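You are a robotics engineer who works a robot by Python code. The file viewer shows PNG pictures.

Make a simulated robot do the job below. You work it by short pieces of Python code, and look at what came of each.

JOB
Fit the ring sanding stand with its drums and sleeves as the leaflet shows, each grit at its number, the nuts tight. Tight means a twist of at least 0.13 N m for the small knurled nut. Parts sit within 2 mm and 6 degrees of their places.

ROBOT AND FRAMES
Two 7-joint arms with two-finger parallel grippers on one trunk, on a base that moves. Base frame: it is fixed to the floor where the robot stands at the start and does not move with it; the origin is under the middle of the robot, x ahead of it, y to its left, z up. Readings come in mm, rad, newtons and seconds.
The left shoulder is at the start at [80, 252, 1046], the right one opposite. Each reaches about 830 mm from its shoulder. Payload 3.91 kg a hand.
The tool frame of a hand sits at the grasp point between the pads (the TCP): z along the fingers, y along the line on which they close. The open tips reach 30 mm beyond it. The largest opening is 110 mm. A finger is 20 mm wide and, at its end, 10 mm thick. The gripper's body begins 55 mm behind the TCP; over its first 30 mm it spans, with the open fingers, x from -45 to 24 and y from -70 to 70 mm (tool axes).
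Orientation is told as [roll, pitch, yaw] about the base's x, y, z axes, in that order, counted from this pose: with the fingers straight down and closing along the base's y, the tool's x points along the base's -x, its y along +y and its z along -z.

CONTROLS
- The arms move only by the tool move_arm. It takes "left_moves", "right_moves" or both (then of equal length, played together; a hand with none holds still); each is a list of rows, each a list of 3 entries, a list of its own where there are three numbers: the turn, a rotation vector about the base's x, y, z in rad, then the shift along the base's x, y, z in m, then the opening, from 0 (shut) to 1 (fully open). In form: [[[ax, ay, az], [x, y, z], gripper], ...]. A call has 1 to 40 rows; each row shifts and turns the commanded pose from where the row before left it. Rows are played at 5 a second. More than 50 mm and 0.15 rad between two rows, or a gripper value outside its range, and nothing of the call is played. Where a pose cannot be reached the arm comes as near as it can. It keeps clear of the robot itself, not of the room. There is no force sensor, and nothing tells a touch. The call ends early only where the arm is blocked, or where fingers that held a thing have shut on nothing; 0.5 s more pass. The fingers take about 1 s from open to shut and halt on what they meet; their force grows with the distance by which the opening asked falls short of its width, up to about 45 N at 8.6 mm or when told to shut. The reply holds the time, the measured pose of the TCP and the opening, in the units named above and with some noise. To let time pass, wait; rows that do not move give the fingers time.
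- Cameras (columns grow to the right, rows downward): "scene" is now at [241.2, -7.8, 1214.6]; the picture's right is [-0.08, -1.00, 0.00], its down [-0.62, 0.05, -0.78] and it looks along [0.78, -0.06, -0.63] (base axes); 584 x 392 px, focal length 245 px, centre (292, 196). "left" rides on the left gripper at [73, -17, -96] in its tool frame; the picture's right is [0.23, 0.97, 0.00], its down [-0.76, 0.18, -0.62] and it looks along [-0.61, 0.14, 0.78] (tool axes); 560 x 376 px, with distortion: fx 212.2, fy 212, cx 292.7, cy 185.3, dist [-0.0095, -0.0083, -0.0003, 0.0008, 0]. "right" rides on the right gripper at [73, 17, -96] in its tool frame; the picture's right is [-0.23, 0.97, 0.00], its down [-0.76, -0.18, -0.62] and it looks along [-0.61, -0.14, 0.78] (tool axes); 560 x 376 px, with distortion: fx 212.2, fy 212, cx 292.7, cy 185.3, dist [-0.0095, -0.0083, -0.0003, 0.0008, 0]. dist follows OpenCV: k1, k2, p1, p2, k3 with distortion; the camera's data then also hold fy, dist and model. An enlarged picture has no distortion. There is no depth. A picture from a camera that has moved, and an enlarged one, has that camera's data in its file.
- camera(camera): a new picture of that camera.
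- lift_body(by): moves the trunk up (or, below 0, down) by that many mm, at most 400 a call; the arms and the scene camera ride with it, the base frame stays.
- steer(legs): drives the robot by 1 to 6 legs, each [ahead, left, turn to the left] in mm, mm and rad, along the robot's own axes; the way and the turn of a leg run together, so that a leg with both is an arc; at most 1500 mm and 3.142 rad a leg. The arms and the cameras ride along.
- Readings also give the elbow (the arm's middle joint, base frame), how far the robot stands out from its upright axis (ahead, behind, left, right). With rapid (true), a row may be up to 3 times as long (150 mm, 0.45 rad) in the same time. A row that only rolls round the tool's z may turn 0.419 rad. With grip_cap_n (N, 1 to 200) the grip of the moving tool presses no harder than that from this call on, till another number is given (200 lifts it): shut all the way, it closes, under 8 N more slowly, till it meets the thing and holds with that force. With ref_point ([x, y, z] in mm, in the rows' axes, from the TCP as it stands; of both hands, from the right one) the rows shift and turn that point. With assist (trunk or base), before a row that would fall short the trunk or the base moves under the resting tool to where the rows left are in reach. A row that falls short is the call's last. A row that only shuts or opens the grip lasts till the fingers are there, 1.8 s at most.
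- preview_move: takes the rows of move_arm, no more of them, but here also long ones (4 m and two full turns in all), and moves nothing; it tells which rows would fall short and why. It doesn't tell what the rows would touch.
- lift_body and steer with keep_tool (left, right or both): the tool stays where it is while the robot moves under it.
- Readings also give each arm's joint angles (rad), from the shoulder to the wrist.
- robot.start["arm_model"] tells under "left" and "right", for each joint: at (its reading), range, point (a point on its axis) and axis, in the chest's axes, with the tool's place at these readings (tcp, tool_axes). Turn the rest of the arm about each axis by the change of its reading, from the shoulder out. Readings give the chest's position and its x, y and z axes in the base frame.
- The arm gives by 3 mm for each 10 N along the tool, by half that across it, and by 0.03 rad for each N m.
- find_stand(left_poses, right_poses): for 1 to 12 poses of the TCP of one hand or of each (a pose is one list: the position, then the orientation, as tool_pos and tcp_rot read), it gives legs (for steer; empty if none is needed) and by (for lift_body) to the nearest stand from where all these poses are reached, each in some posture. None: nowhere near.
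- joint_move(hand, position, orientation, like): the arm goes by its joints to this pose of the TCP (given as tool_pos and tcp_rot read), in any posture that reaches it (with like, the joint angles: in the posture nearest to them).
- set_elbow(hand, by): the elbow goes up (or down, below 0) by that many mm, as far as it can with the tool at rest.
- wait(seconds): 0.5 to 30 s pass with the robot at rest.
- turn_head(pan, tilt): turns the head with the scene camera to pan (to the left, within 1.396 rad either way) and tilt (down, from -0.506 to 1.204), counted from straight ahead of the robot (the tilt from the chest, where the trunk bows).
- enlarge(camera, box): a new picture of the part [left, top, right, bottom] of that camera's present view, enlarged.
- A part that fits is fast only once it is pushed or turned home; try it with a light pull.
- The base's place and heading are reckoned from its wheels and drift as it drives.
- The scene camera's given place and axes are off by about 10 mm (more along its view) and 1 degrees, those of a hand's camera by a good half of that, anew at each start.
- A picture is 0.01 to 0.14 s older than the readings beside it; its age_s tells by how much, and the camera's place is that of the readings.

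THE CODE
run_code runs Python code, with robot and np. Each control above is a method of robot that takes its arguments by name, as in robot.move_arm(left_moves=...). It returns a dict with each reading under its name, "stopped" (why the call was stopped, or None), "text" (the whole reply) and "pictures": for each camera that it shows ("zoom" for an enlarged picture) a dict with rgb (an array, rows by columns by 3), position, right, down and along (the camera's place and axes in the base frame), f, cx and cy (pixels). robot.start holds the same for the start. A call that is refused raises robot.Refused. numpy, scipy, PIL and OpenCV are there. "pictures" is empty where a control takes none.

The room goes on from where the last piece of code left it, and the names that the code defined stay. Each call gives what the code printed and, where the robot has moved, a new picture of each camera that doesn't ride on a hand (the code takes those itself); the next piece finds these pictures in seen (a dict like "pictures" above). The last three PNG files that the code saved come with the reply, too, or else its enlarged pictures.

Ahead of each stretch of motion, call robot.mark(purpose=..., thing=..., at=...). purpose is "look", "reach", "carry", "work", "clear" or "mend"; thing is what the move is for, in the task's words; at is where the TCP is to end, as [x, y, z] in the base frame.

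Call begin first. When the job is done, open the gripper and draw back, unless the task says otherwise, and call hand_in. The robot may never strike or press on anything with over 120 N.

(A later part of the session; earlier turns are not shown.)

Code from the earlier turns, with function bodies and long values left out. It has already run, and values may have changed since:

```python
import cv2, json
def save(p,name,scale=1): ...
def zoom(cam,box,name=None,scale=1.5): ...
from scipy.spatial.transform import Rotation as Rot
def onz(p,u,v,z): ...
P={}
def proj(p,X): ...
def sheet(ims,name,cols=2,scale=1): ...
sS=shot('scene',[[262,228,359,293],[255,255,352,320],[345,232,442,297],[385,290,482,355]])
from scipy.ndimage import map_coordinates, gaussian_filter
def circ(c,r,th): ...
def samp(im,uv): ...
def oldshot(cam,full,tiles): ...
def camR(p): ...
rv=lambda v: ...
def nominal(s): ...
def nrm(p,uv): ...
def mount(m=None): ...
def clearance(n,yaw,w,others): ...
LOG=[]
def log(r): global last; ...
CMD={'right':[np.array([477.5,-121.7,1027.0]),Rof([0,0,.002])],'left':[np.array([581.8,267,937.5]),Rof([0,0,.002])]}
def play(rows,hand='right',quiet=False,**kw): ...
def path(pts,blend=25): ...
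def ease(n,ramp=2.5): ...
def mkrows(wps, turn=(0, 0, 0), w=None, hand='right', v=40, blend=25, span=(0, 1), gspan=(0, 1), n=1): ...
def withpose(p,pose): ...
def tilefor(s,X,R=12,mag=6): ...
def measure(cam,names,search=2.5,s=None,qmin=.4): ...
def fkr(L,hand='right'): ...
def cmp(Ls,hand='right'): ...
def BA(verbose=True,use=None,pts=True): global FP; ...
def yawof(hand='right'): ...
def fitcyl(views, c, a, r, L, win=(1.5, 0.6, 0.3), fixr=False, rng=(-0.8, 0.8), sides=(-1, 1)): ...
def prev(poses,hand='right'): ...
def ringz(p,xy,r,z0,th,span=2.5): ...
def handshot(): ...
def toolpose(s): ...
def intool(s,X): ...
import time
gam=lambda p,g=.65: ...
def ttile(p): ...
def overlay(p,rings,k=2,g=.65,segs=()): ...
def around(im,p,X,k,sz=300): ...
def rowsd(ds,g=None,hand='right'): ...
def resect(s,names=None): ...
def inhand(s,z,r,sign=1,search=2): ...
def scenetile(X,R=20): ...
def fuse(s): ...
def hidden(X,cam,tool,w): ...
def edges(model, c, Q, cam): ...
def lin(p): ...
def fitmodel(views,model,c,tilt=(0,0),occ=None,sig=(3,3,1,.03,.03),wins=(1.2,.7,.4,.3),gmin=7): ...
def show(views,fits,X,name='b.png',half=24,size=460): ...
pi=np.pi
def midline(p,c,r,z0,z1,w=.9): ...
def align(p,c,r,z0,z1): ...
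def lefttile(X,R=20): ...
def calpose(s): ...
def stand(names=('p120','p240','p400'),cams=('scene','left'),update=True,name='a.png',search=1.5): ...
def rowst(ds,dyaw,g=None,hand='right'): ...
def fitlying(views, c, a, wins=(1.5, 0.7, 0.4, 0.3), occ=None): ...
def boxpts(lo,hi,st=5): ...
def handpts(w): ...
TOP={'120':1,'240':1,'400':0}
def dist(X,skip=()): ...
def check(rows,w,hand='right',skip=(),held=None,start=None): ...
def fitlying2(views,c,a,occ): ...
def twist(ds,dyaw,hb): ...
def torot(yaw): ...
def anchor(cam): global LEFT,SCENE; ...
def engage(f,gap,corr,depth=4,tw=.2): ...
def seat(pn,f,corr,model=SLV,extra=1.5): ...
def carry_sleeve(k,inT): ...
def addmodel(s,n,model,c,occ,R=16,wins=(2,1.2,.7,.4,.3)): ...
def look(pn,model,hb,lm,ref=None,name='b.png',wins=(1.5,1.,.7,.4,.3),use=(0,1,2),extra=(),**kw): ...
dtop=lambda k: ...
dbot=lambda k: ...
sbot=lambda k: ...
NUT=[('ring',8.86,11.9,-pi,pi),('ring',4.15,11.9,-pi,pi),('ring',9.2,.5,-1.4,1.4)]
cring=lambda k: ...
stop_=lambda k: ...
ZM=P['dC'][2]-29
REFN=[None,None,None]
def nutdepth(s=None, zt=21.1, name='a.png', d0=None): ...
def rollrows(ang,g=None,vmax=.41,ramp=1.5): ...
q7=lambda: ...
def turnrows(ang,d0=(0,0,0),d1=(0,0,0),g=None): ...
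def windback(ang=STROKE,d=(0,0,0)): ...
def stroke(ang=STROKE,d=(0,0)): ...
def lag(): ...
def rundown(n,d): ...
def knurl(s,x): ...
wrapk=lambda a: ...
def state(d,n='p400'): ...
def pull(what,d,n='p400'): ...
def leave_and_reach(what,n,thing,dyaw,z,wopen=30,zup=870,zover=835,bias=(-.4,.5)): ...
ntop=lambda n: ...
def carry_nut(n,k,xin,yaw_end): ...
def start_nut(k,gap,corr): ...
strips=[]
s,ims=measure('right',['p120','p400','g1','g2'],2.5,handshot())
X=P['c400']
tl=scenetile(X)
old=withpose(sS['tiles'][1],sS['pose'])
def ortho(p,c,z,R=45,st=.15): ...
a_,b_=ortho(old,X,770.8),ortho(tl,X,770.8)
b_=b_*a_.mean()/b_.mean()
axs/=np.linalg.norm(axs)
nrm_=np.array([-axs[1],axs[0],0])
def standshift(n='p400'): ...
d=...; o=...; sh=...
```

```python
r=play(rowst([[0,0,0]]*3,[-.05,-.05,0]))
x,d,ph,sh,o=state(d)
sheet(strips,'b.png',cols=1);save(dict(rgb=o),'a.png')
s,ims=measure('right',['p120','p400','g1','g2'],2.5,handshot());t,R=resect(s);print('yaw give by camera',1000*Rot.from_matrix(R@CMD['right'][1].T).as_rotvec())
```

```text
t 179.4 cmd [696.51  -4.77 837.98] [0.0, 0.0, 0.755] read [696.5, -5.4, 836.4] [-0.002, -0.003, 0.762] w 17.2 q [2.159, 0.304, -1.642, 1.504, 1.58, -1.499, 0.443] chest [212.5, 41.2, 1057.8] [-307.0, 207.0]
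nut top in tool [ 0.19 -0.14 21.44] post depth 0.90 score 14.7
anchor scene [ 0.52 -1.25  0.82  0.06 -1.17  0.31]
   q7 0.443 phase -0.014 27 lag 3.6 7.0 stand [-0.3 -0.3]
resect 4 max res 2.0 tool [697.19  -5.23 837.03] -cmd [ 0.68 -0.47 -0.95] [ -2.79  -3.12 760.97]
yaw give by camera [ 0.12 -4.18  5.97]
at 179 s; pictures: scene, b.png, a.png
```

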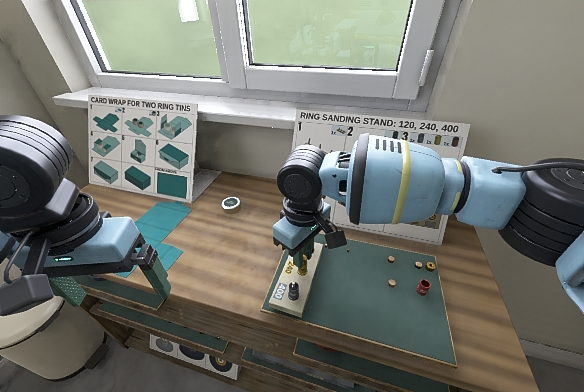

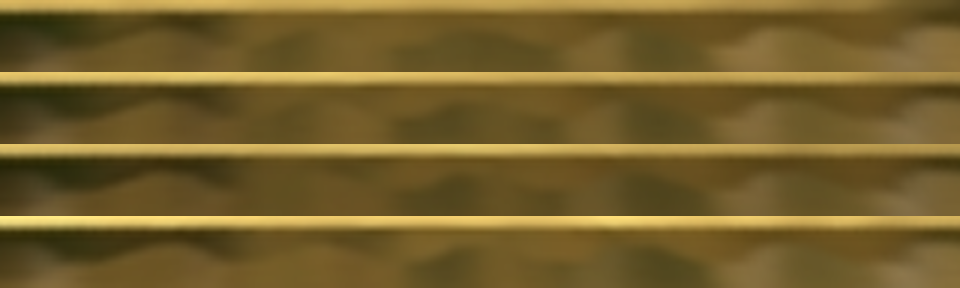

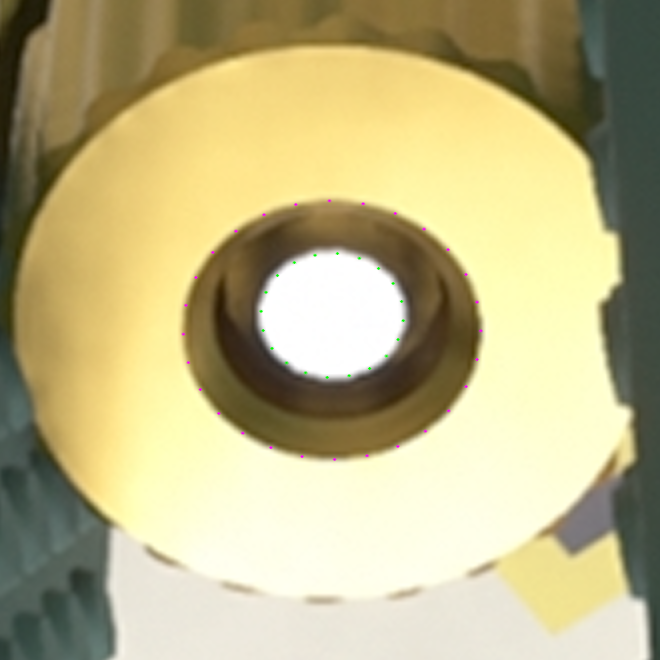

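```python
def camlag(lm):
    s,ims=measure('right',lm,2.5,handshot());t,R=resect(s);return 1000*Rot.from_matrix(R@CMD['right'][1].T).as_rotvec()[2]
def stripshift(a,b):
    f=lambda s:(lambda g:(g-gaussian_filter(g,(0,40)))[14:50])(np.log(s.astype(np.float32).sum(-1)+10))
    m=cv2.matchTemplate(f(b),f(a)[:,70:-90],cv2.TM_CCOEFF_NORMED)[0];return round((m.argmax()-70)*1.6/960,3),round(float(m.max()),2)
print([stripshift(a,b) for a,b in zip(strips,strips[1:])])
for i in range(3):
    r=play(rowst([[0,0,0]]*3,[-.06,-.06,0]),quiet=True)
    x,d,ph,sh,o=state(d);cl=camlag(['p120','p400','g1','g2']);sl_=stripshift(*strips[-2:]);print('>>> give',lag(),cl,'slip',sl_)
    if sh is None or np.abs(sh).max()>.8 or cl>14 or sl_[0]>.04: break
sheet(strips,'b.png',cols=1);save(dict(rgb=o),'a.png')
```

```text
[(np.float64(0.003), 0.89), (np.float64(0.002), 0.92), (np.float64(0.007), 0.93)]
nut top in tool [-0.09 -0.14 21.5 ] post depth 0.90 score 14.6
anchor scene [-0.03 -1.02  0.31]
   q7 0.562 phase -0.083 28 lag 3.7 4.0 stand [-0.3  -0.15]
resect 4 max res 2.7 tool [697.08  -5.57 836.94] -cmd [ 0.57 -0.81 -1.04] [  0.97  -2.39 638.87]
>>> give (np.float64(3.660329466699527), np.float64(3.9999986666659475)) 3.8732451121419658 slip (np.float64(0.04), 0.88)
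nut top in tool [-0.01 -0.11 21.28] post depth 0.90 score 14.6
anchor scene [ 0.08 -1.06  0.41]
   q7 0.675 phase 0.089 29 lag 10.9 11.0 stand [-0.3  -0.15]
dropped p120
resect 3 max res 1.4 tool [697.11  -5.66 836.81] -cmd [ 0.6  -0.89 -1.17] [  0.06  -2.12 527.08]
>>> give (np.float64(10.923209564565635), np.float64(11.00049816665968)) 12.085002859851581 slip (np.float64(0.087), 0.88)
at 181 s; pictures: scene, b.png, a.png
```

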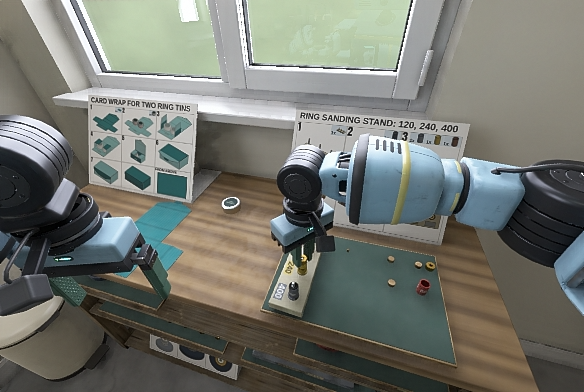

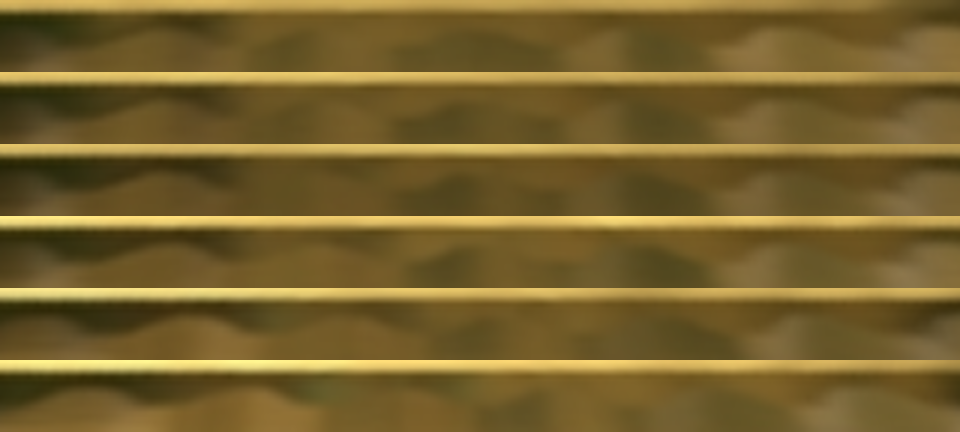

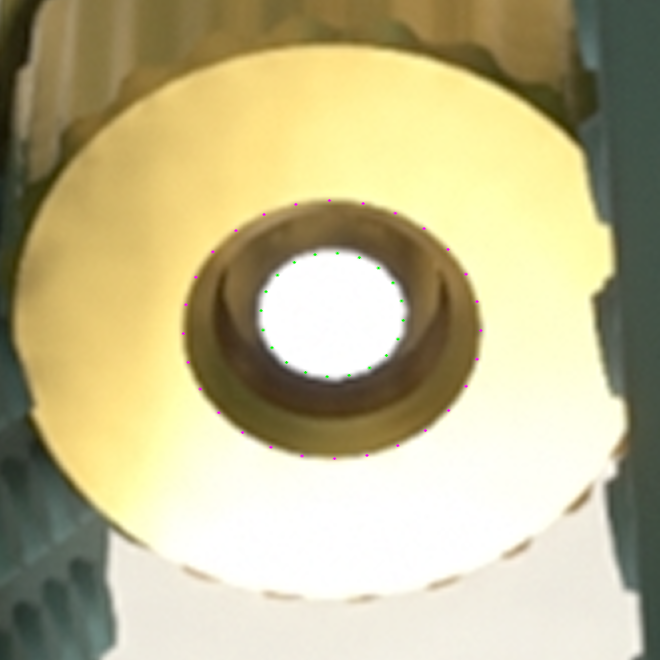

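```python
r=play(rowst([[0,0,0]]*5,[-.06,-.1,-.1,-.06,0]))
x,d,ph,sh,o=state(d);cl=camlag(['p120','p400','g1','g2']);print('>>> give',lag(),cl,'slip (mod .262; all would be .058)',stripshift(*strips[-2:]))
x,d1,ph,sh,o=pull('nut on the 240 post',d);print(stripshift(*strips[-2:]))
sheet(strips,'b.png',cols=1);save(dict(rgb=o),'a.png');TOP['240']=3
```

```text
t 181.9 cmd [696.51  -4.77 837.98] [0.0, 0.0, 0.195] read [696.3, -5.7, 836.3] [-0.001, -0.002, 0.209] w 17.1 q [2.159, 0.302, -1.642, 1.501, 1.583, -1.503, 0.991] chest [212.6, 41.3, 1056.1] [-307.0, 207.0]
nut top in tool [-0.11 -0.12 21.32] post depth 0.90 score 14.0
anchor scene [ 0.14 -0.92  0.41  0.14 -0.86  0.31]
   q7 0.991 phase -0.019 28 lag 14.4 14.0 stand [-0.3  0. ]
dropped p120
resect 3 max res 1.4 tool [697.02  -5.78 836.5 ] -cmd [ 0.51 -1.01 -1.48] [ -0.51  -2.71 210.24]
>>> give (np.float64(14.431791710858164), np.float64(13.998994166629725)) 15.237918347320669 slip (mod .262; all would be .058) (np.float64(0.087), 0.76)
t 182.5 cmd [696.51  -4.77 839.98] [0.0, 0.0, 0.205] read [696.4, -5.7, 836.3] [0.0, -0.001, 0.206] w 17.1 q [2.159, 0.302, -1.641, 1.503, 1.583, -1.503, 0.995] chest [212.8, 41.4, 1056.1] [-307.0, 207.0]
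nut top in tool [-0.14 -0.12 21.37] post depth 0.90 score 13.6
anchor scene [ 0.25 -0.96  0.52  0.26 -0.89  0.41]
   q7 0.995 phase -0.029 28 lag 2.4 1.0 stand [-0.3  0. ]
(np.float64(0.0), 0.96)
at 183 s; pictures: scene, b.png, a.png
```

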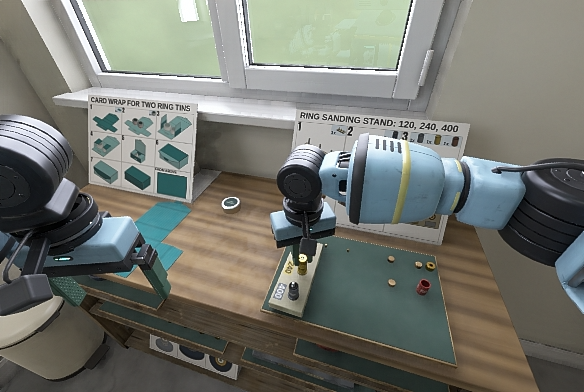

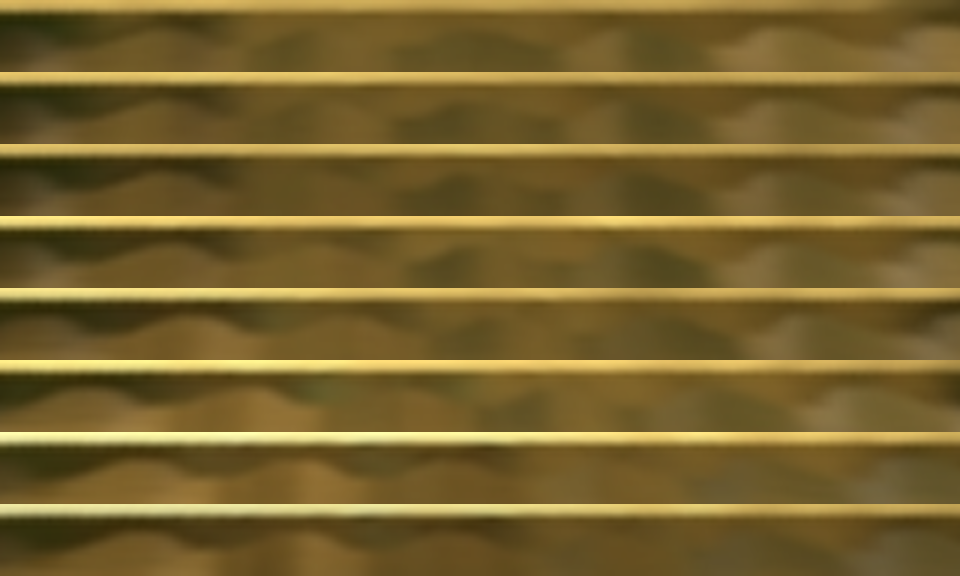

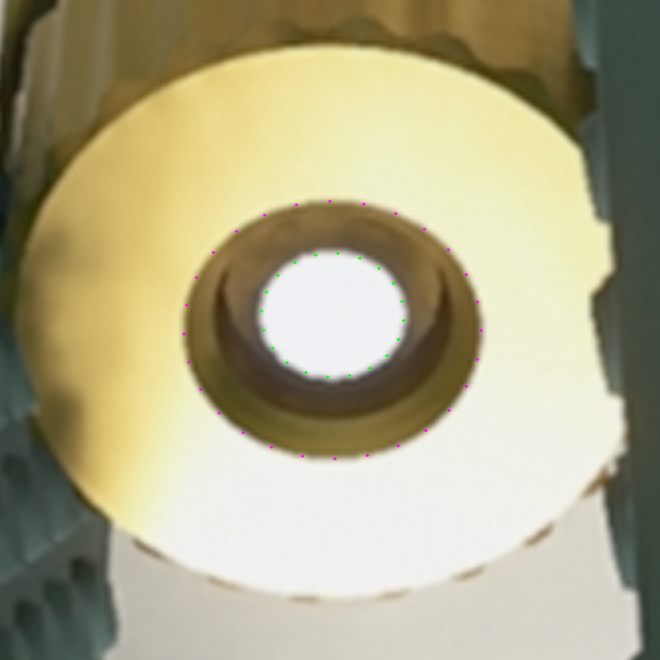

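```python
c=CMD['right'][0].copy();g=np.array([751.67,-28.32,838.0])
robot.mark(purpose='clear',thing='nut on the 240 post',at=c.tolist())
r=play(rowsd([[0,0,0]],30/110),quiet=True);assert r['right_gripper_width']>27
rows=mkrows([np.r_[c[:2],860],np.r_[g[:2],860],g],[0,0,.4],v=20,blend=14,span=(.15,.85));check(rows,30)
robot.mark(purpose='reach',thing='nut on the 120 post',at=g.tolist())
r=play(rows);time.sleep(.4)
x,d,_=nutdepth(zt=21.2,d0=.95)
assert np.abs(x[:2]).max()<1 and 19.8<x[2]<23
robot.mark(purpose='work',thing='tighten the nut on the 120 post',at=g.tolist())
strips=[];x,d,ph,sh,o=state(d)
r=play(rowsd([[0,0,0]],0.)+rowst([[0,0,0]]*6,[-.06,-.1,-.1,-.1,-.06,0],0.),grip_cap_n=45)
x,d,ph,sh,o=state(d);cl=camlag(['p240','p400','g1','g2']);print('>>> give',lag(),cl,'slip',stripshift(*strips[-2:]))
sheet(strips,'b.png',cols=1);save(dict(rgb=o),'a.png')
```

```text
7 rows; nearest: [((3.7, 5), ('finger', 'p120')), ((4.6, 0), ('finger', 'p240')), ((28.9, 0), ('finger', 'p400')), ((37.0, 6), ('finger', 'stand')), ((57.8, 6), ('finger', 'mat')), ((76.0, 6), ('body', 'p120'))]
t 184.9 cmd [751.67 -28.32 838.  ] [0.0, -0.0, 0.605] read [750.5, -28.4, 837.0] [0.0, -0.005, 0.611] w 30.0 q [2.15, 0.272, -1.637, 1.269, 1.59, -1.503, 0.387] chest [212.4, 41.0, 1058.7] [-307.0, 207.0]
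nut top in tool [-0.09 -0.73 21.08] post depth 0.95 score 14.6
nut top in tool [-0.12 -0.74 21.14] post depth 0.90 score 14.6
anchor scene [-0.05 -1.35  0.41  0.02 -1.32  0.31]
   q7 0.387 phase -0.115 29 lag 6.5 6.0 stand [-0.15 -0.15]
t 186.7 cmd [751.67 -28.32 838.  ] [0.0, 0.0, 0.185] read [751.7, -28.8, 836.1] [-0.002, 0.002, 0.192] w 17.3 q [2.14, 0.269, -1.62, 1.26, 1.578, -1.52, 0.801] chest [212.4, 41.0, 1058.7] [-307.0, 207.0]
nut top in tool [ 0.19 -0.07 20.96] post depth 0.90 score 14.2
anchor scene [-0.16 -1.31  0.31 -0.1  -1.29  0.21]
   q7 0.801 phase 0.059 29 lag 7.1 7.0 stand [-0.3 -0.3]
resect 3 max res 0.6 tool [752.43 -29.19 836.79] -cmd [ 0.76 -0.87 -1.21] [ -0.85   2.44 191.09]
>>> give (np.float64(7.148466517561014), np.float64(7.001995333328209)) 6.092705717339867 slip (np.float64(-0.015), 0.57)
at 187 s; pictures: scene, b.png, a.png
```

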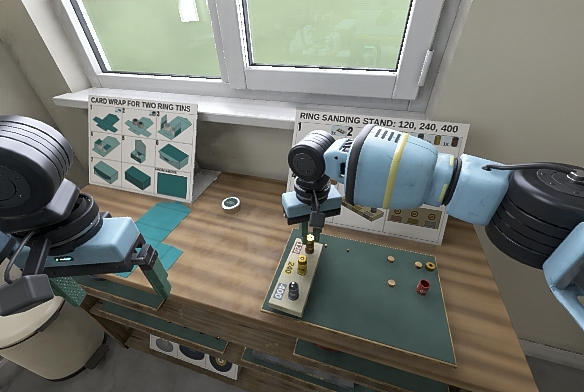

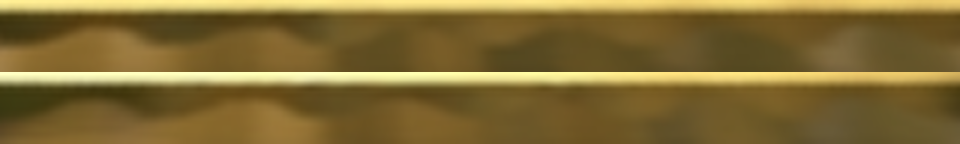

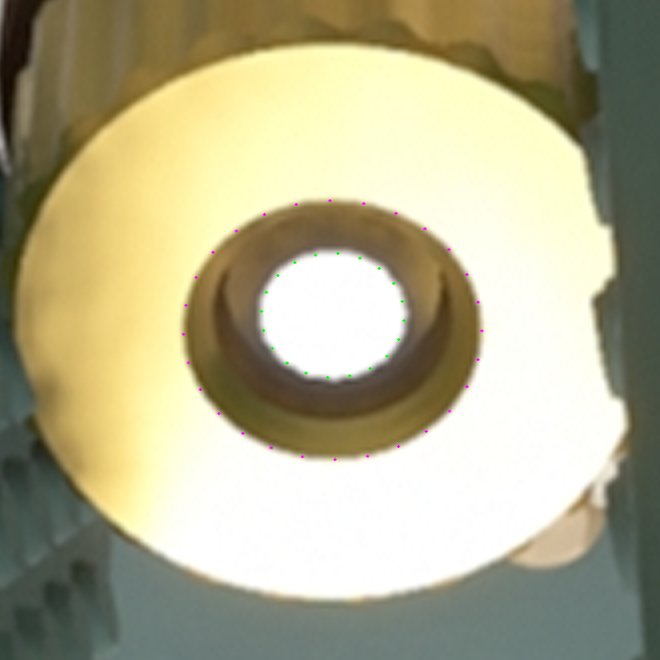

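```python
r=play(rowst([[0,0,0]]*3,[-.055,-.055,0]))
x,d,ph,sh,o=state(d);cl=camlag(['p240','p400','g1','g2']);print('>>> give',lag(),cl,'slip',stripshift(*strips[-2:]))
sheet(strips,'b.png',cols=1);save(dict(rgb=o),'a.png')
```

```text
t 187.5 cmd [751.67 -28.32 838.  ] [0.0, 0.0, 0.075] read [751.6, -28.9, 836.1] [0.0, 0.002, 0.087] w 17.3 q [2.154, 0.269, -1.642, 1.26, 1.597, -1.506, 0.906] chest [212.4, 40.9, 1058.4] [-307.0, 207.0]
nut top in tool [ 0.13 -0.06 20.93] post depth 0.95 score 14.0
anchor scene [ 0.02 -1.21  0.41  0.06 -1.17  0.31]
   q7 0.906 phase -0.018 28 lag 11.1 12.0 stand [-0.15  0.  ]
resect 3 max res 0.4 tool [752.35 -29.25 836.76] -cmd [ 0.68 -0.93 -1.24] [-0.7   2.16 87.2 ]
>>> give (np.float64(11.08105799181427), np.float64(11.999995999980607)) 12.200527310954694 slip (np.float64(0.078), 0.87)
at 188 s; pictures: scene, b.png, a.png
```

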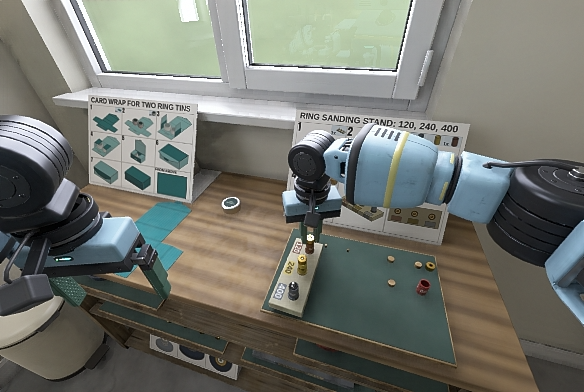

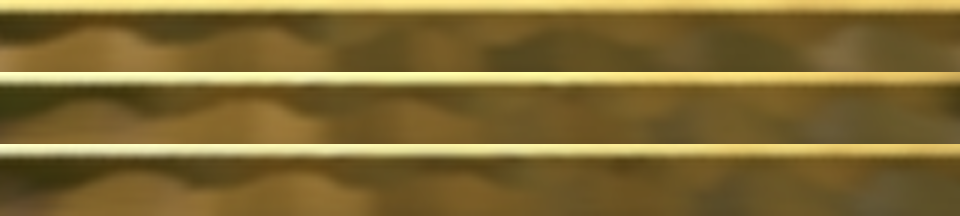

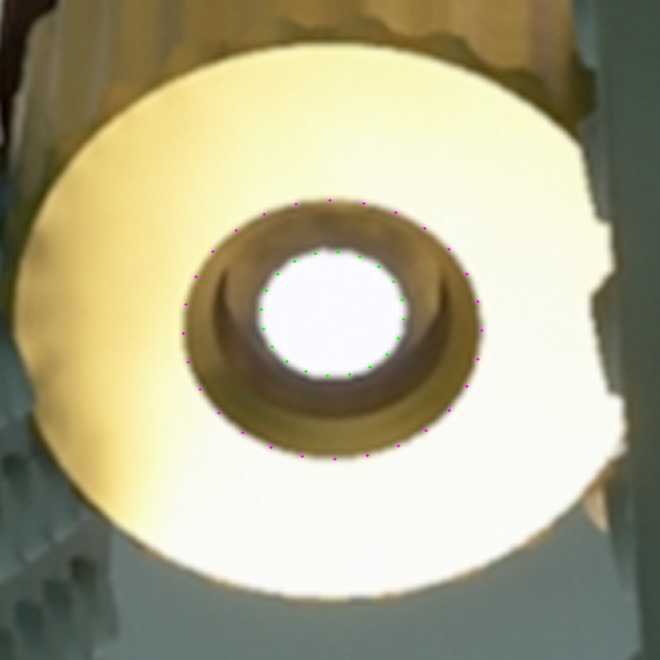

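```python
leave_and_reach('nut on the 120 post','nC','third nut',1.27-yawof(),ZM+34.3,zup=878,bias=(-.1,1.0))
s,ims=measure('right',['w3','s60','w2'],2,handshot())
addmodel(s,*ntop('nC'),(toolpose(s),30))
t,R=resect(s);xin=intool(s,P['tnC']);print(xin);sheet(ims,'lm.png',cols=7);save(s['full'],'c.png',1.5)
nutdepth(s,zt=xin[2],name=None)
anchor('scene');anchor('left');stand(update=False)
```

```text
30.2
12 rows; nearest: [((4.3, 11), ('finger', 'mat')), ((4.7, 0), ('finger', 'p120')), ((5.3, 10), ('finger', 'nC')), ((12.6, 10), ('finger', 'w3')), ((27.2, 10), ('finger', 's60')), ((30.2, 1), ('finger', 'p240'))]
t 190.9 cmd [ 692.01 -298.18  784.54] [0.0, -0.0, 1.27] read [692.8, -300.2, 782.5] [-0.003, -0.001, 1.277] w 30.2 q [2.082, 0.984, -1.689, 1.672, 1.511, -1.396, -0.579] chest [212.1, 40.4, 1055.0] [-307.0, 207.0]
dropped w2
tnC [ 0.18 -1.08 -0.  ] {(0, 0): (111, -0.08), (0, 1): (52, -0.04)}
resect 3 max res 1.1 tool [ 691.78 -300.03  783.54] -cmd [-0.23 -1.84 -1.  ] [  -2.99   -2.49 1275.81]
[-0.85 -0.01 21.4 ]
nut top in tool [-1.05 -0.04 21.71] post depth -1.50 score 3.3
anchor scene [ 0.62 -0.09  0.52  0.58 -0.16  0.52]
anchor left [ 0.33 -0.85  1.44]
scene p120 [-0.15 -0.15  0.  ] r 2.16 q 0.96
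scene p240 [-0.24 -0.01  0.  ] r 2.16 q 1.00
scene p400 [-0.29  0.18  0.  ] r 2.09 q 0.91
left p120 [-0.2  -0.25  0.  ] r 2.11 q 0.87
left p240 [-0.18 -0.11  0.  ] r 2.12 q 0.97
left p400 [-0.31 -0.02  0.  ] r 2.05 q 0.88
stand moved [-0.22 -0.07 -1.56]
at 191 s; pictures: scene, lm.png, c.png, a.png
```

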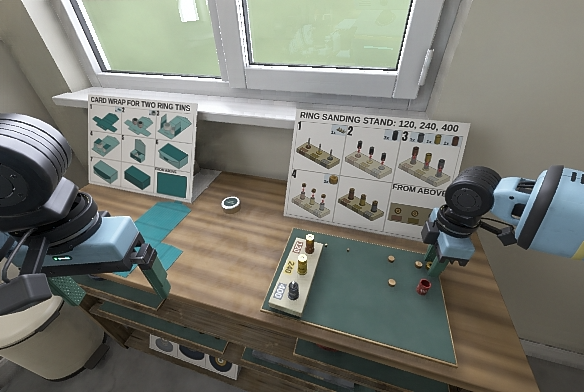

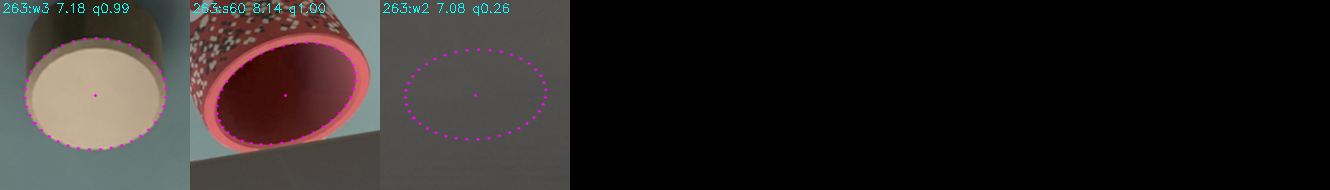

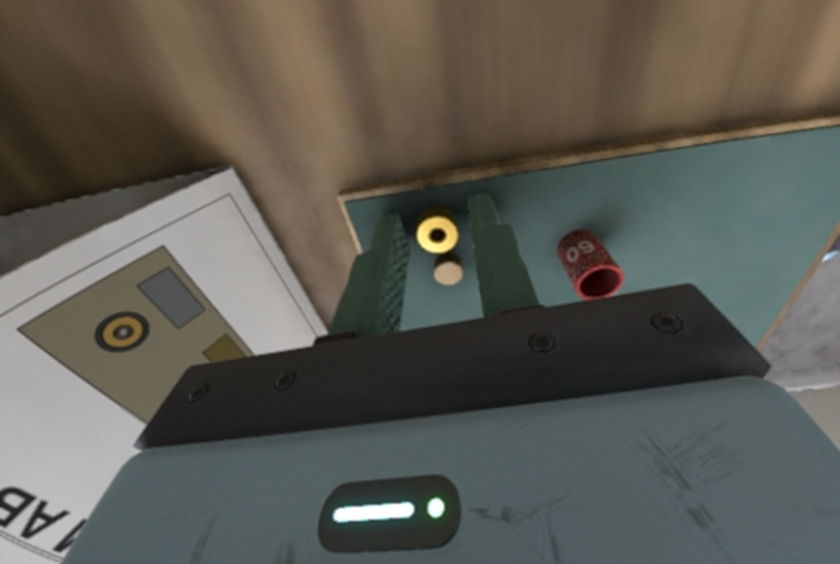

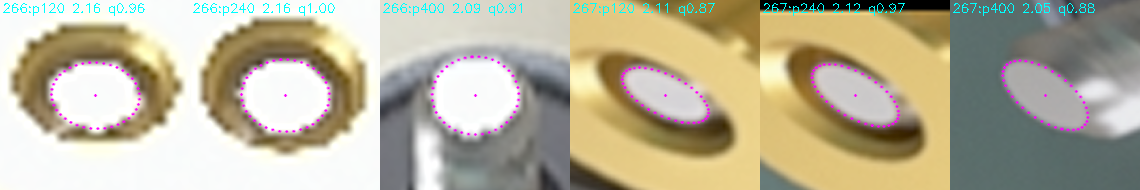

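```python
r=play(rowsd([[.1,.35,0],[.05,.3,0]],24/110));time.sleep(.5)
s,ims=measure('right',['w3','s60'],2,handshot());addmodel(s,*ntop('nC'),(toolpose(s),24));t,R=resect(s);xin=intool(s,P['tnC']);print(xin)
assert abs(xin[0])<.8 and abs(xin[1])<1.5
carry_nut('nC','400',xin,4.18)
f=look('p400',NUT,np.array([xin[0],0,xin[2]+11.9]),['p120','p240','g2'],REFN,extra=[cring('400')],use=(0,),sig=(3,3,.3,.005,.005),lmshow=1);cmp(LOG[-1:]);save(f['s']['full'],'c.png',1.5)
s=f['s']
for n,o in s['obs'].items(): print(n,onz(withpose(o['p'],s['pose']),*o['uv'],P[n][2])-P[n])
```

```text
t 191.6 cmd [ 692.16 -297.53  784.54] [0.0, -0.0, 1.27] read [691.7, -299.1, 783.4] [-0.005, -0.001, 1.277] w 24.3 q [2.082, 0.983, -1.688, 1.672, 1.511, -1.396, -0.576] chest [212.2, 40.5, 1055.0] [-307.0, 207.0]
tnC [-0.17 -0.44 -0.  ] {(0, 0): (111, -0.03), (0, 1): (52, -0.02)}
resect 3 max res 0.6 tool [ 691.86 -299.12  783.56] -cmd [-0.3  -1.58 -0.98] [  -3.65   -2.54 1275.51]
[ 0.05 -0.18 21.42]
t 192.5 cmd [ 692.16 -297.53  784.54] [0.0, -0.0, 1.27] read [691.6, -298.7, 782.8] [-0.005, -0.001, 1.277] w 17.9 q [2.08, 0.981, -1.688, 1.672, 1.511, -1.396, -0.574] chest [212.2, 40.5, 1055.0] [-307.0, 207.0]
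24 rows; nearest: [((3.2, 0), ('held', 'mat')), ((5.6, 23), ('held', 'p400')), ((5.9, 23), ('finger', 'p400')), ((6.2, 0), ('finger', 'mat')), ((6.5, 0), ('held', 'w3')), ((8.2, 1), ('finger', 'w3'))]
every row is in reach
14 rows; nearest: [((3.2, 0), ('finger', 'p400')), ((19.6, 8), ('finger', 'p240')), ((36.0, 0), ('finger', 'stand')), ((56.8, 0), ('finger', 'mat')), ((75.0, 0), ('body', 'p120')), ((75.0, 0), ('body', 'p240'))]
t 197.7 cmd [641.4   18.73 852.89] [0.0, 0.0, -2.103] read [641.9, 17.4, 851.4] [-0.002, 0.0, -2.097] w 17.9 q [2.152, 0.298, -1.587, 1.689, 1.571, -1.557, -2.791] chest [213.9, 41.3, 1057.6] [-307.0, 207.0]
anchor scene [ 0.31 -0.82  0.52  0.18 -0.71  0.31]
no anchor left
x400 [0.   0.05 0.  ] {(0, 0): (59, 0.0)}
resect 4 max res 1.4 tool [641.93  17.89 852.14] -cmd [ 0.54 -0.84 -0.75] [   -1.38    -2.14 -2096.77]
OFFSET [0.47 0.71 3.84] tilt [ 5.96 -1.3 ] sd [0.1  0.09 0.2 ] in tool [ 1.05 -0.   33.22] {(0, 0): (67, -0.03), (0, 1): (46, 0.02), (0, 2): (35, 0.11)}
197.7 fk-cmd [ 0.19 -1.1  -2.59] [-2.01  1.02  4.09] read-cmd [ 0.5  -1.33 -1.49] [1.01 1.73 6.19]
p120 [-0.05 -0.09  0.  ]
p240 [ 0.01 -0.09  0.  ]
g2 [0.03 0.03 0.  ]
x400 [0.03 0.09 0.  ]
at 198 s; pictures: scene, lm.png, b.png, c.png
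```

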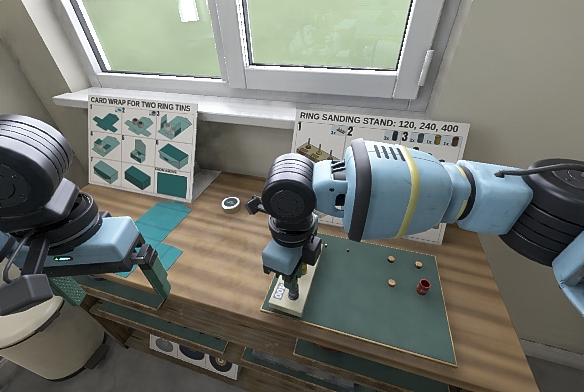

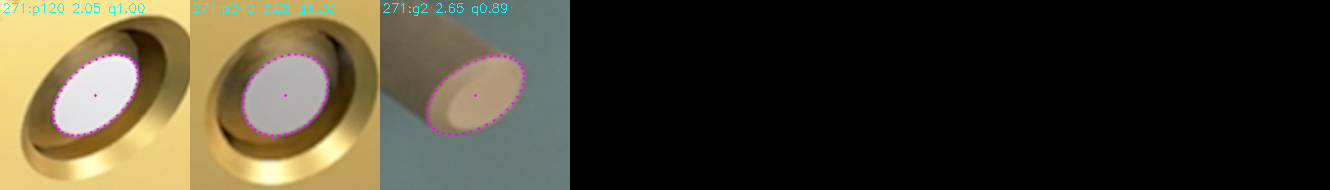

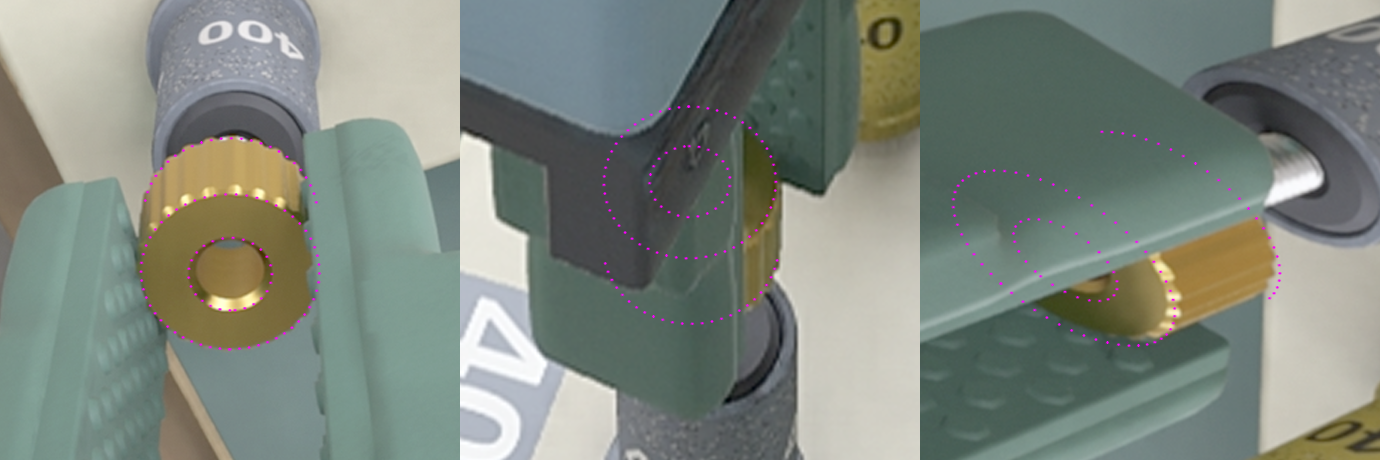

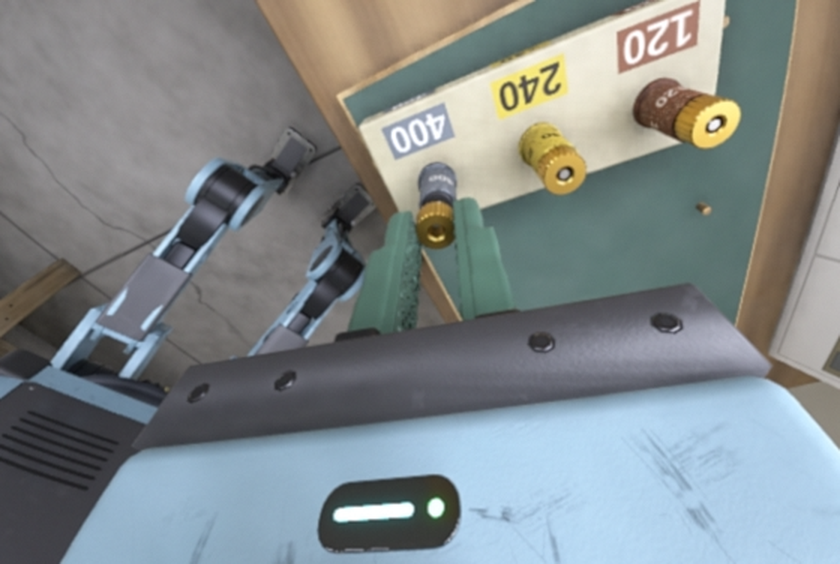

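```python
xh,_,_=nutdepth(f['s'],zt=21.3,name=None)
hb=np.array([(xh[0]+f['hb'][0])/2,-.05,33.3])
c=CMD['right'][0];robot.mark(purpose='work',thing='screw the nut onto the 400 post',at=[c[0],c[1],838])
gap=3.84;a=np.array([-.4,-.6,0])
r=play(twist([a*.6+[0,0,-gap*.45],a*.4+[0,0,-gap*.55],[0,0,-1.2],[0,0,-1.1],[0,0,-1.4],[0,0,-1.8],[0,0,-1.8],[0,0,-1.1]],[0,0,-.04,-.1,-.14,-.14,-.14,-.14],hb))
time.sleep(.4);cmp(LOG[-1:]);x,d,_=nutdepth(zt=21.4)
```

```text
nut top in tool [ 0.78 -0.01 21.45] post depth -1.50 score 3.8
t 199.7 cmd [640.57  18.59 840.65] [0.0, 0.0, -2.803] read [640.8, 17.5, 840.0] [0.001, 0.001, -2.799] w 17.9 q [2.145, 0.298, -1.609, 1.691, 1.56, -1.534, -2.087] chest [213.8, 41.3, 1057.6] [-307.0, 207.0]
199.7 fk-cmd [ 0.55 -1.06 -0.67] [-2.32 -0.4   2.44] read-cmd [ 0.23 -1.09 -0.65] [-0.61 -1.28  4.18]
nut top in tool [ 0.9  -0.07 21.56] post depth 4.95 score 9.4
at 200 s; pictures: scene, a.png
```

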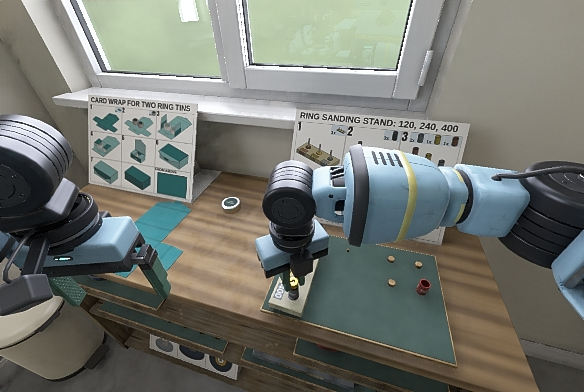

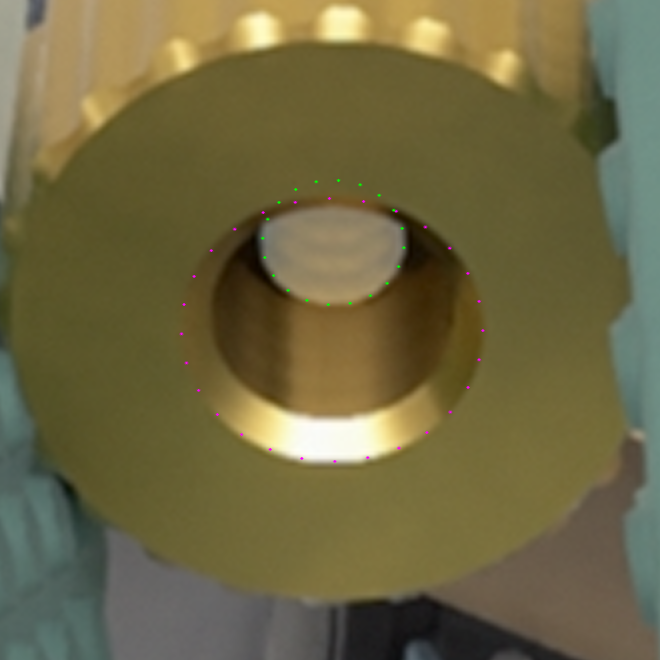

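```python
a=2.79-q7();e_=np.array([.9,-.05,0]);Rb=CMD['right'][1].copy();rows=turnrows(-a,[0,0,-.6])
try:
    r=play(rows,ref_point=(Rb@e_).tolist());CMD['right'][0]=CMD['right'][0]+Rb@e_-CMD['right'][1]@e_;back=CMD['right'][1]@e_
except robot.Refused as ex:
    print('refused',ex);r=play(turnrows(-a,Rb@e_+[0,0,-.6]));back=np.zeros(3)
print('lag',lag());time.sleep(.3)
x,d1,_=nutdepth(zt=21.5,d0=d-a/2/pi,name=None)
assert abs(d-d1-a/2/pi)<.25
r=play(windback(d=back+[0,0,.6]));time.sleep(.4)
x,d,_=nutdepth(zt=20.9,d0=d1)
if np.abs(x[:2]).max()<.75 and 19.8<x[2]<22: x,d=rundown(3,d)
```

```text
t 202.9 cmd [640.57  18.59 840.05] [0.0, 0.0, -1.397] read [640.8, 18.1, 839.7] [0.001, -0.002, -1.394] w 17.2 q [2.128, 0.298, -1.59, 1.689, 1.546, -1.548, 2.787] chest [213.8, 41.3, 1057.5] [-307.0, 207.0]
lag (np.float64(3.6098518151752823), np.float64(3.00099875000709))
nut top in tool [ 0.11 -0.09 21.59] post depth 4.10 score 7.7
t 206.8 cmd [641.41  18.94 840.65] [0.0, 0.0, -2.06] read [641.1, 18.1, 838.7] [0.002, -0.003, -2.051] w 26.5 q [2.147, 0.295, -1.614, 1.688, 1.562, -1.529, -2.836] chest [213.9, 41.3, 1057.4] [-307.0, 207.0]
nut top in tool [-0.64  0.49 21.32] post depth 4.15 score 8.0
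t 211.0 cmd [641.41  18.94 839.76] [0.0, 0.0, -1.397] read [641.3, 17.8, 837.7] [-0.003, -0.002, -1.39] w 17.9 q [2.114, 0.295, -1.578, 1.684, 1.536, -1.559, 2.784] chest [213.9, 41.3, 1057.8] [-307.0, 207.0]
lag (np.float64(4.4672057002305605), np.float64(6.996992416667011))
nut top in tool [-0.37  0.6  21.17] post depth 3.25 score 8.0
t 218.9 cmd [641.41  18.94 838.86] [0.0, 0.0, -1.397] read [642.1, 18.6, 837.8] [-0.003, -0.001, -1.394] w 17.8 q [2.122, 0.297, -1.588, 1.686, 1.545, -1.55, 2.786] chest [213.0, 40.0, 1056.6] [-307.0, 207.0]
lag (np.float64(2.590413672974141), np.float64(2.998497500006986))
nut top in tool [-0.42  0.31 21.3 ] post depth 2.40 score 7.6
t 226.9 cmd [641.41  18.94 837.97] [0.0, 0.0, -1.397] read [640.8, 17.6, 836.3] [-0.003, 0.001, -1.391] w 17.5 q [2.107, 0.297, -1.574, 1.686, 1.531, -1.56, 2.784] chest [212.9, 40.0, 1057.1] [-307.0, 207.0]
lag (np.float64(4.382170753727639), np.float64(6.001495000002024))
nut top in tool [-0.2   0.34 21.16] post depth 1.50 score 7.4
at 231 s; pictures: scene, a.png
```

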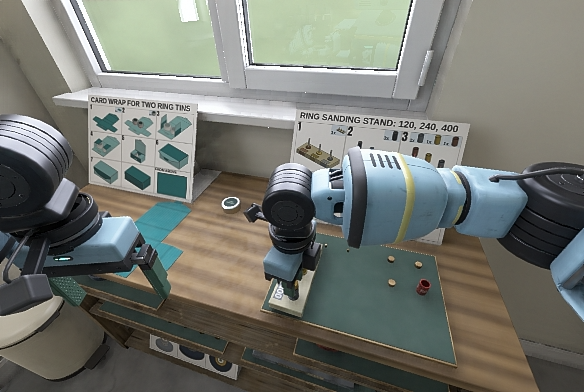

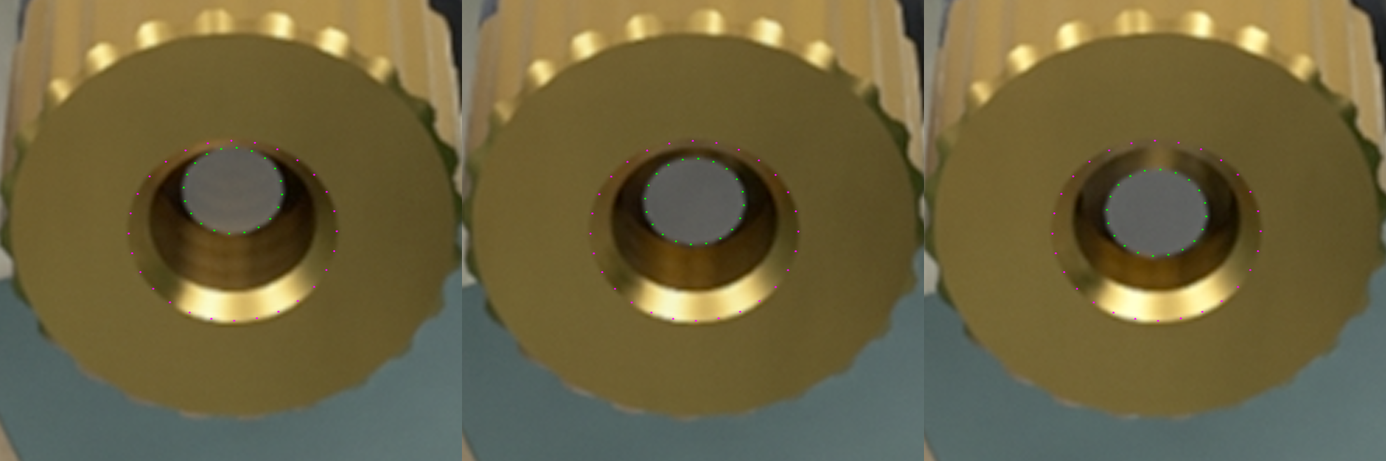

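```python
strips=[]
r=play(rowsd([[0,0,0]],0.)+turnrows(-3.1,[0,0,-.6],g=0.)+rowst([[0,0,0]]*6,[-.14,-.14,-.14,-.12,-.08,0],0.),grip_cap_n=45)
x,d,ph,sh,o=state(.95);print(camlag(['p240','p120','g2']))
for i in range(3):
    r=play(rowst([[0,0,0]]*3,[-.055,-.055,0]),quiet=True)
    x,d,ph,sh,o=state(d);cl=camlag(['p240','p120','g2']);sl_=stripshift(*strips[-2:]);print('>>> give',lag(),cl,'slip',sl_)
    if (sh is not None and np.abs(sh).max()>.8) or sl_[0]>.06: break
sheet(strips,'b.png',cols=1);save(dict(rgb=o),'a.png')
```

```text
t 234.4 cmd [641.41  18.94 837.37] [0.0, 0.0, 0.503] read [640.8, 17.5, 836.2] [0.0, -0.003, 0.521] w 17.2 q [2.124, 0.298, -1.599, 1.691, 1.539, -1.536, 0.876] chest [213.5, 41.2, 1057.2] [-307.0, 207.0]
nut top in tool [-0.33 -0.13 21.07] post depth 0.90 score 14.6
anchor scene [-0.28 -1.6   0.31]
   q7 0.876 phase -0.014 28 lag 17.0 18.0 stand [-10.05   3.9 ]
dropped p240
resect 2 max res 6.8 tool [647.36  14.31 831.25] -cmd [ 5.95 -4.62 -6.12] [  1.13  -2.66 520.06]
17.05727307341745
nut top in tool [-0.45 -0.11 21.01] post depth 0.90 score 14.2
no anchor scene
   q7 0.984 phase -0.095 28 lag 18.9 18.0 stand [-10.05   3.9 ]
dropped p240
dropped p120
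resect 1 max res 0.6 tool [641.24  18.1  836.59] -cmd [-0.17 -0.83 -0.78] [ -0.16  -2.19 411.58]
>>> give (np.float64(18.946949621799696), np.float64(17.99999849999163)) 18.577462313207974 slip (np.float64(0.067), 0.91)
at 235 s; pictures: scene, b.png, a.png
```

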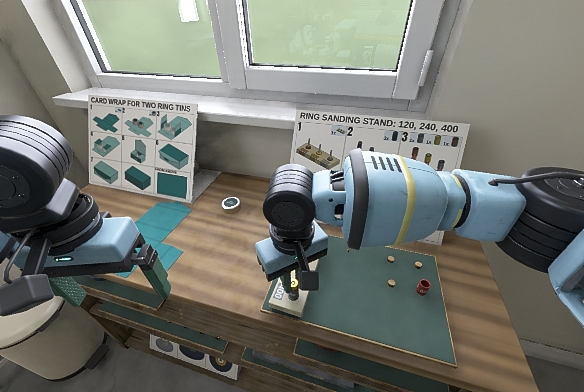

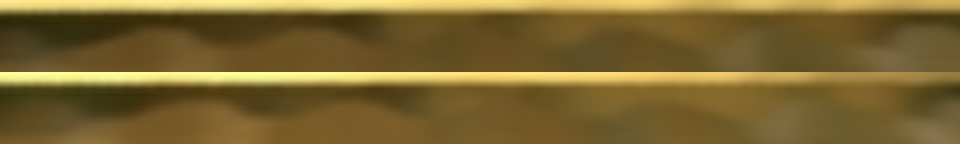

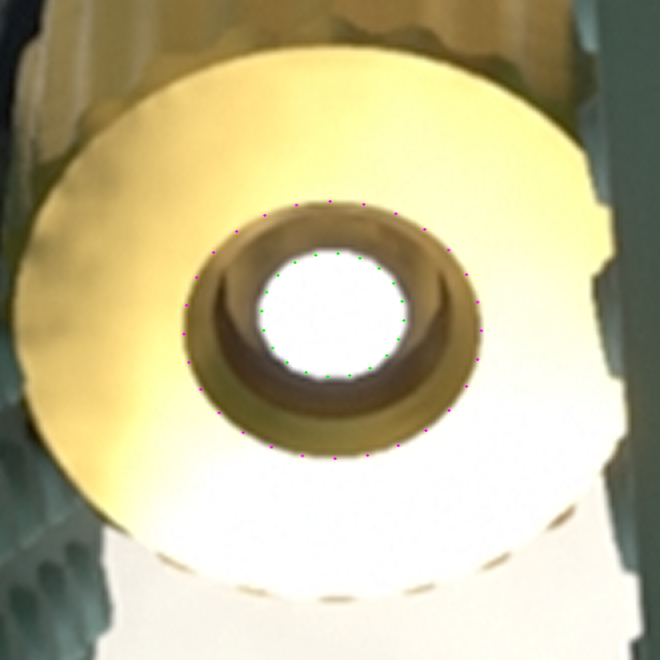

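```python
stand(('p120','p240'),cams=('left',),update=False,name='lm.png')
x,d1,ph,sh,o=pull('nut on the 400 post',d)
assert abs(d1-d)<.2
TOP['400']=3
c=CMD['right'][0].copy();g=np.array([545,-130,960.])
robot.mark(purpose='clear',thing='nut on the 400 post and the stand',at=g.tolist())
r=play(rowsd([[0,0,0]],32/110),quiet=True);assert r['right_gripper_width']>29
rows=mkrows([np.r_[c[:2],905],g],[0,0,-yawof()],110,v=40,blend=35,span=(.2,1),gspan=(.25,1));check(rows,32)
r=play(rows,grip_cap_n=200);time.sleep(.6)
anchor('scene');anchor('left');stand(update=False,name='lm.png')
save(zoom('scene',[245,228,365,320]),'a.png',2);save(zoom('left',[10,50,170,200]),'b.png',2)
```

```text
left p120 [-0.19 -0.46  0.  ] r 2.12 q 0.89
left p240 [-0.27 -0.34  0.  ] r 2.12 q 0.97
stand moved [-0.22 -0.36 -1.5 ]
t 235.7 cmd [641.41  18.94 839.37] [0.0, 0.0, 0.403] read [640.7, 17.5, 836.3] [0.001, -0.003, 0.408] w 17.3 q [2.121, 0.298, -1.595, 1.691, 1.538, -1.541, 0.988] chest [213.7, 41.2, 1057.1] [-307.0, 207.0]
nut top in tool [-0.51 -0.13 21.13] post depth 0.90 score 14.3
no anchor scene
   q7 0.988 phase -0.088 28 lag 4.9 5.0 stand [-10.05   3.9 ]
8 rows; nearest: [((5.5, 0), ('finger', 'p400')), ((24.4, 0), ('finger', 'p240')), ((42.4, 0), ('finger', 'stand')), ((63.1, 0), ('finger', 'mat')), ((81.4, 0), ('body', 'p120')), ((81.4, 0), ('body', 'p240'))]
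t 238.4 cmd [ 545. -130.  960.] [0.0, 0.0, -0.0] read [544.2, -131.0, 958.1] [0.0, -0.002, 0.005] w 109.7 q [2.321, 0.799, -1.408, 2.22, 1.84, -1.723, 1.449] chest [213.6, 41.4, 1056.9] [-307.0, 207.0]
anchor scene [ 0.41 -1.2   0.72  0.41 -1.26  0.62]
anchor left [ 0.75 -0.81  1.76]
scene p120 [-0.41 -0.36  0.  ] r 2.18 q 0.97
scene p240 [-0.44 -0.23  0.  ] r 2.16 q 0.99
scene p400 [-0.39 -0.17  0.  ] r 2.13 q 0.96
left p120 [-0.34 -0.57  0.  ] r 2.11 q 0.90
left p240 [-0.38 -0.46  0.  ] r 2.11 q 0.96
left p400 [-0.47 -0.32  0.  ] r 2.09 q 0.94
stand moved [-0.4  -0.35 -1.18]
at 238 s; pictures: scene, lm.png, a.png, b.png
```

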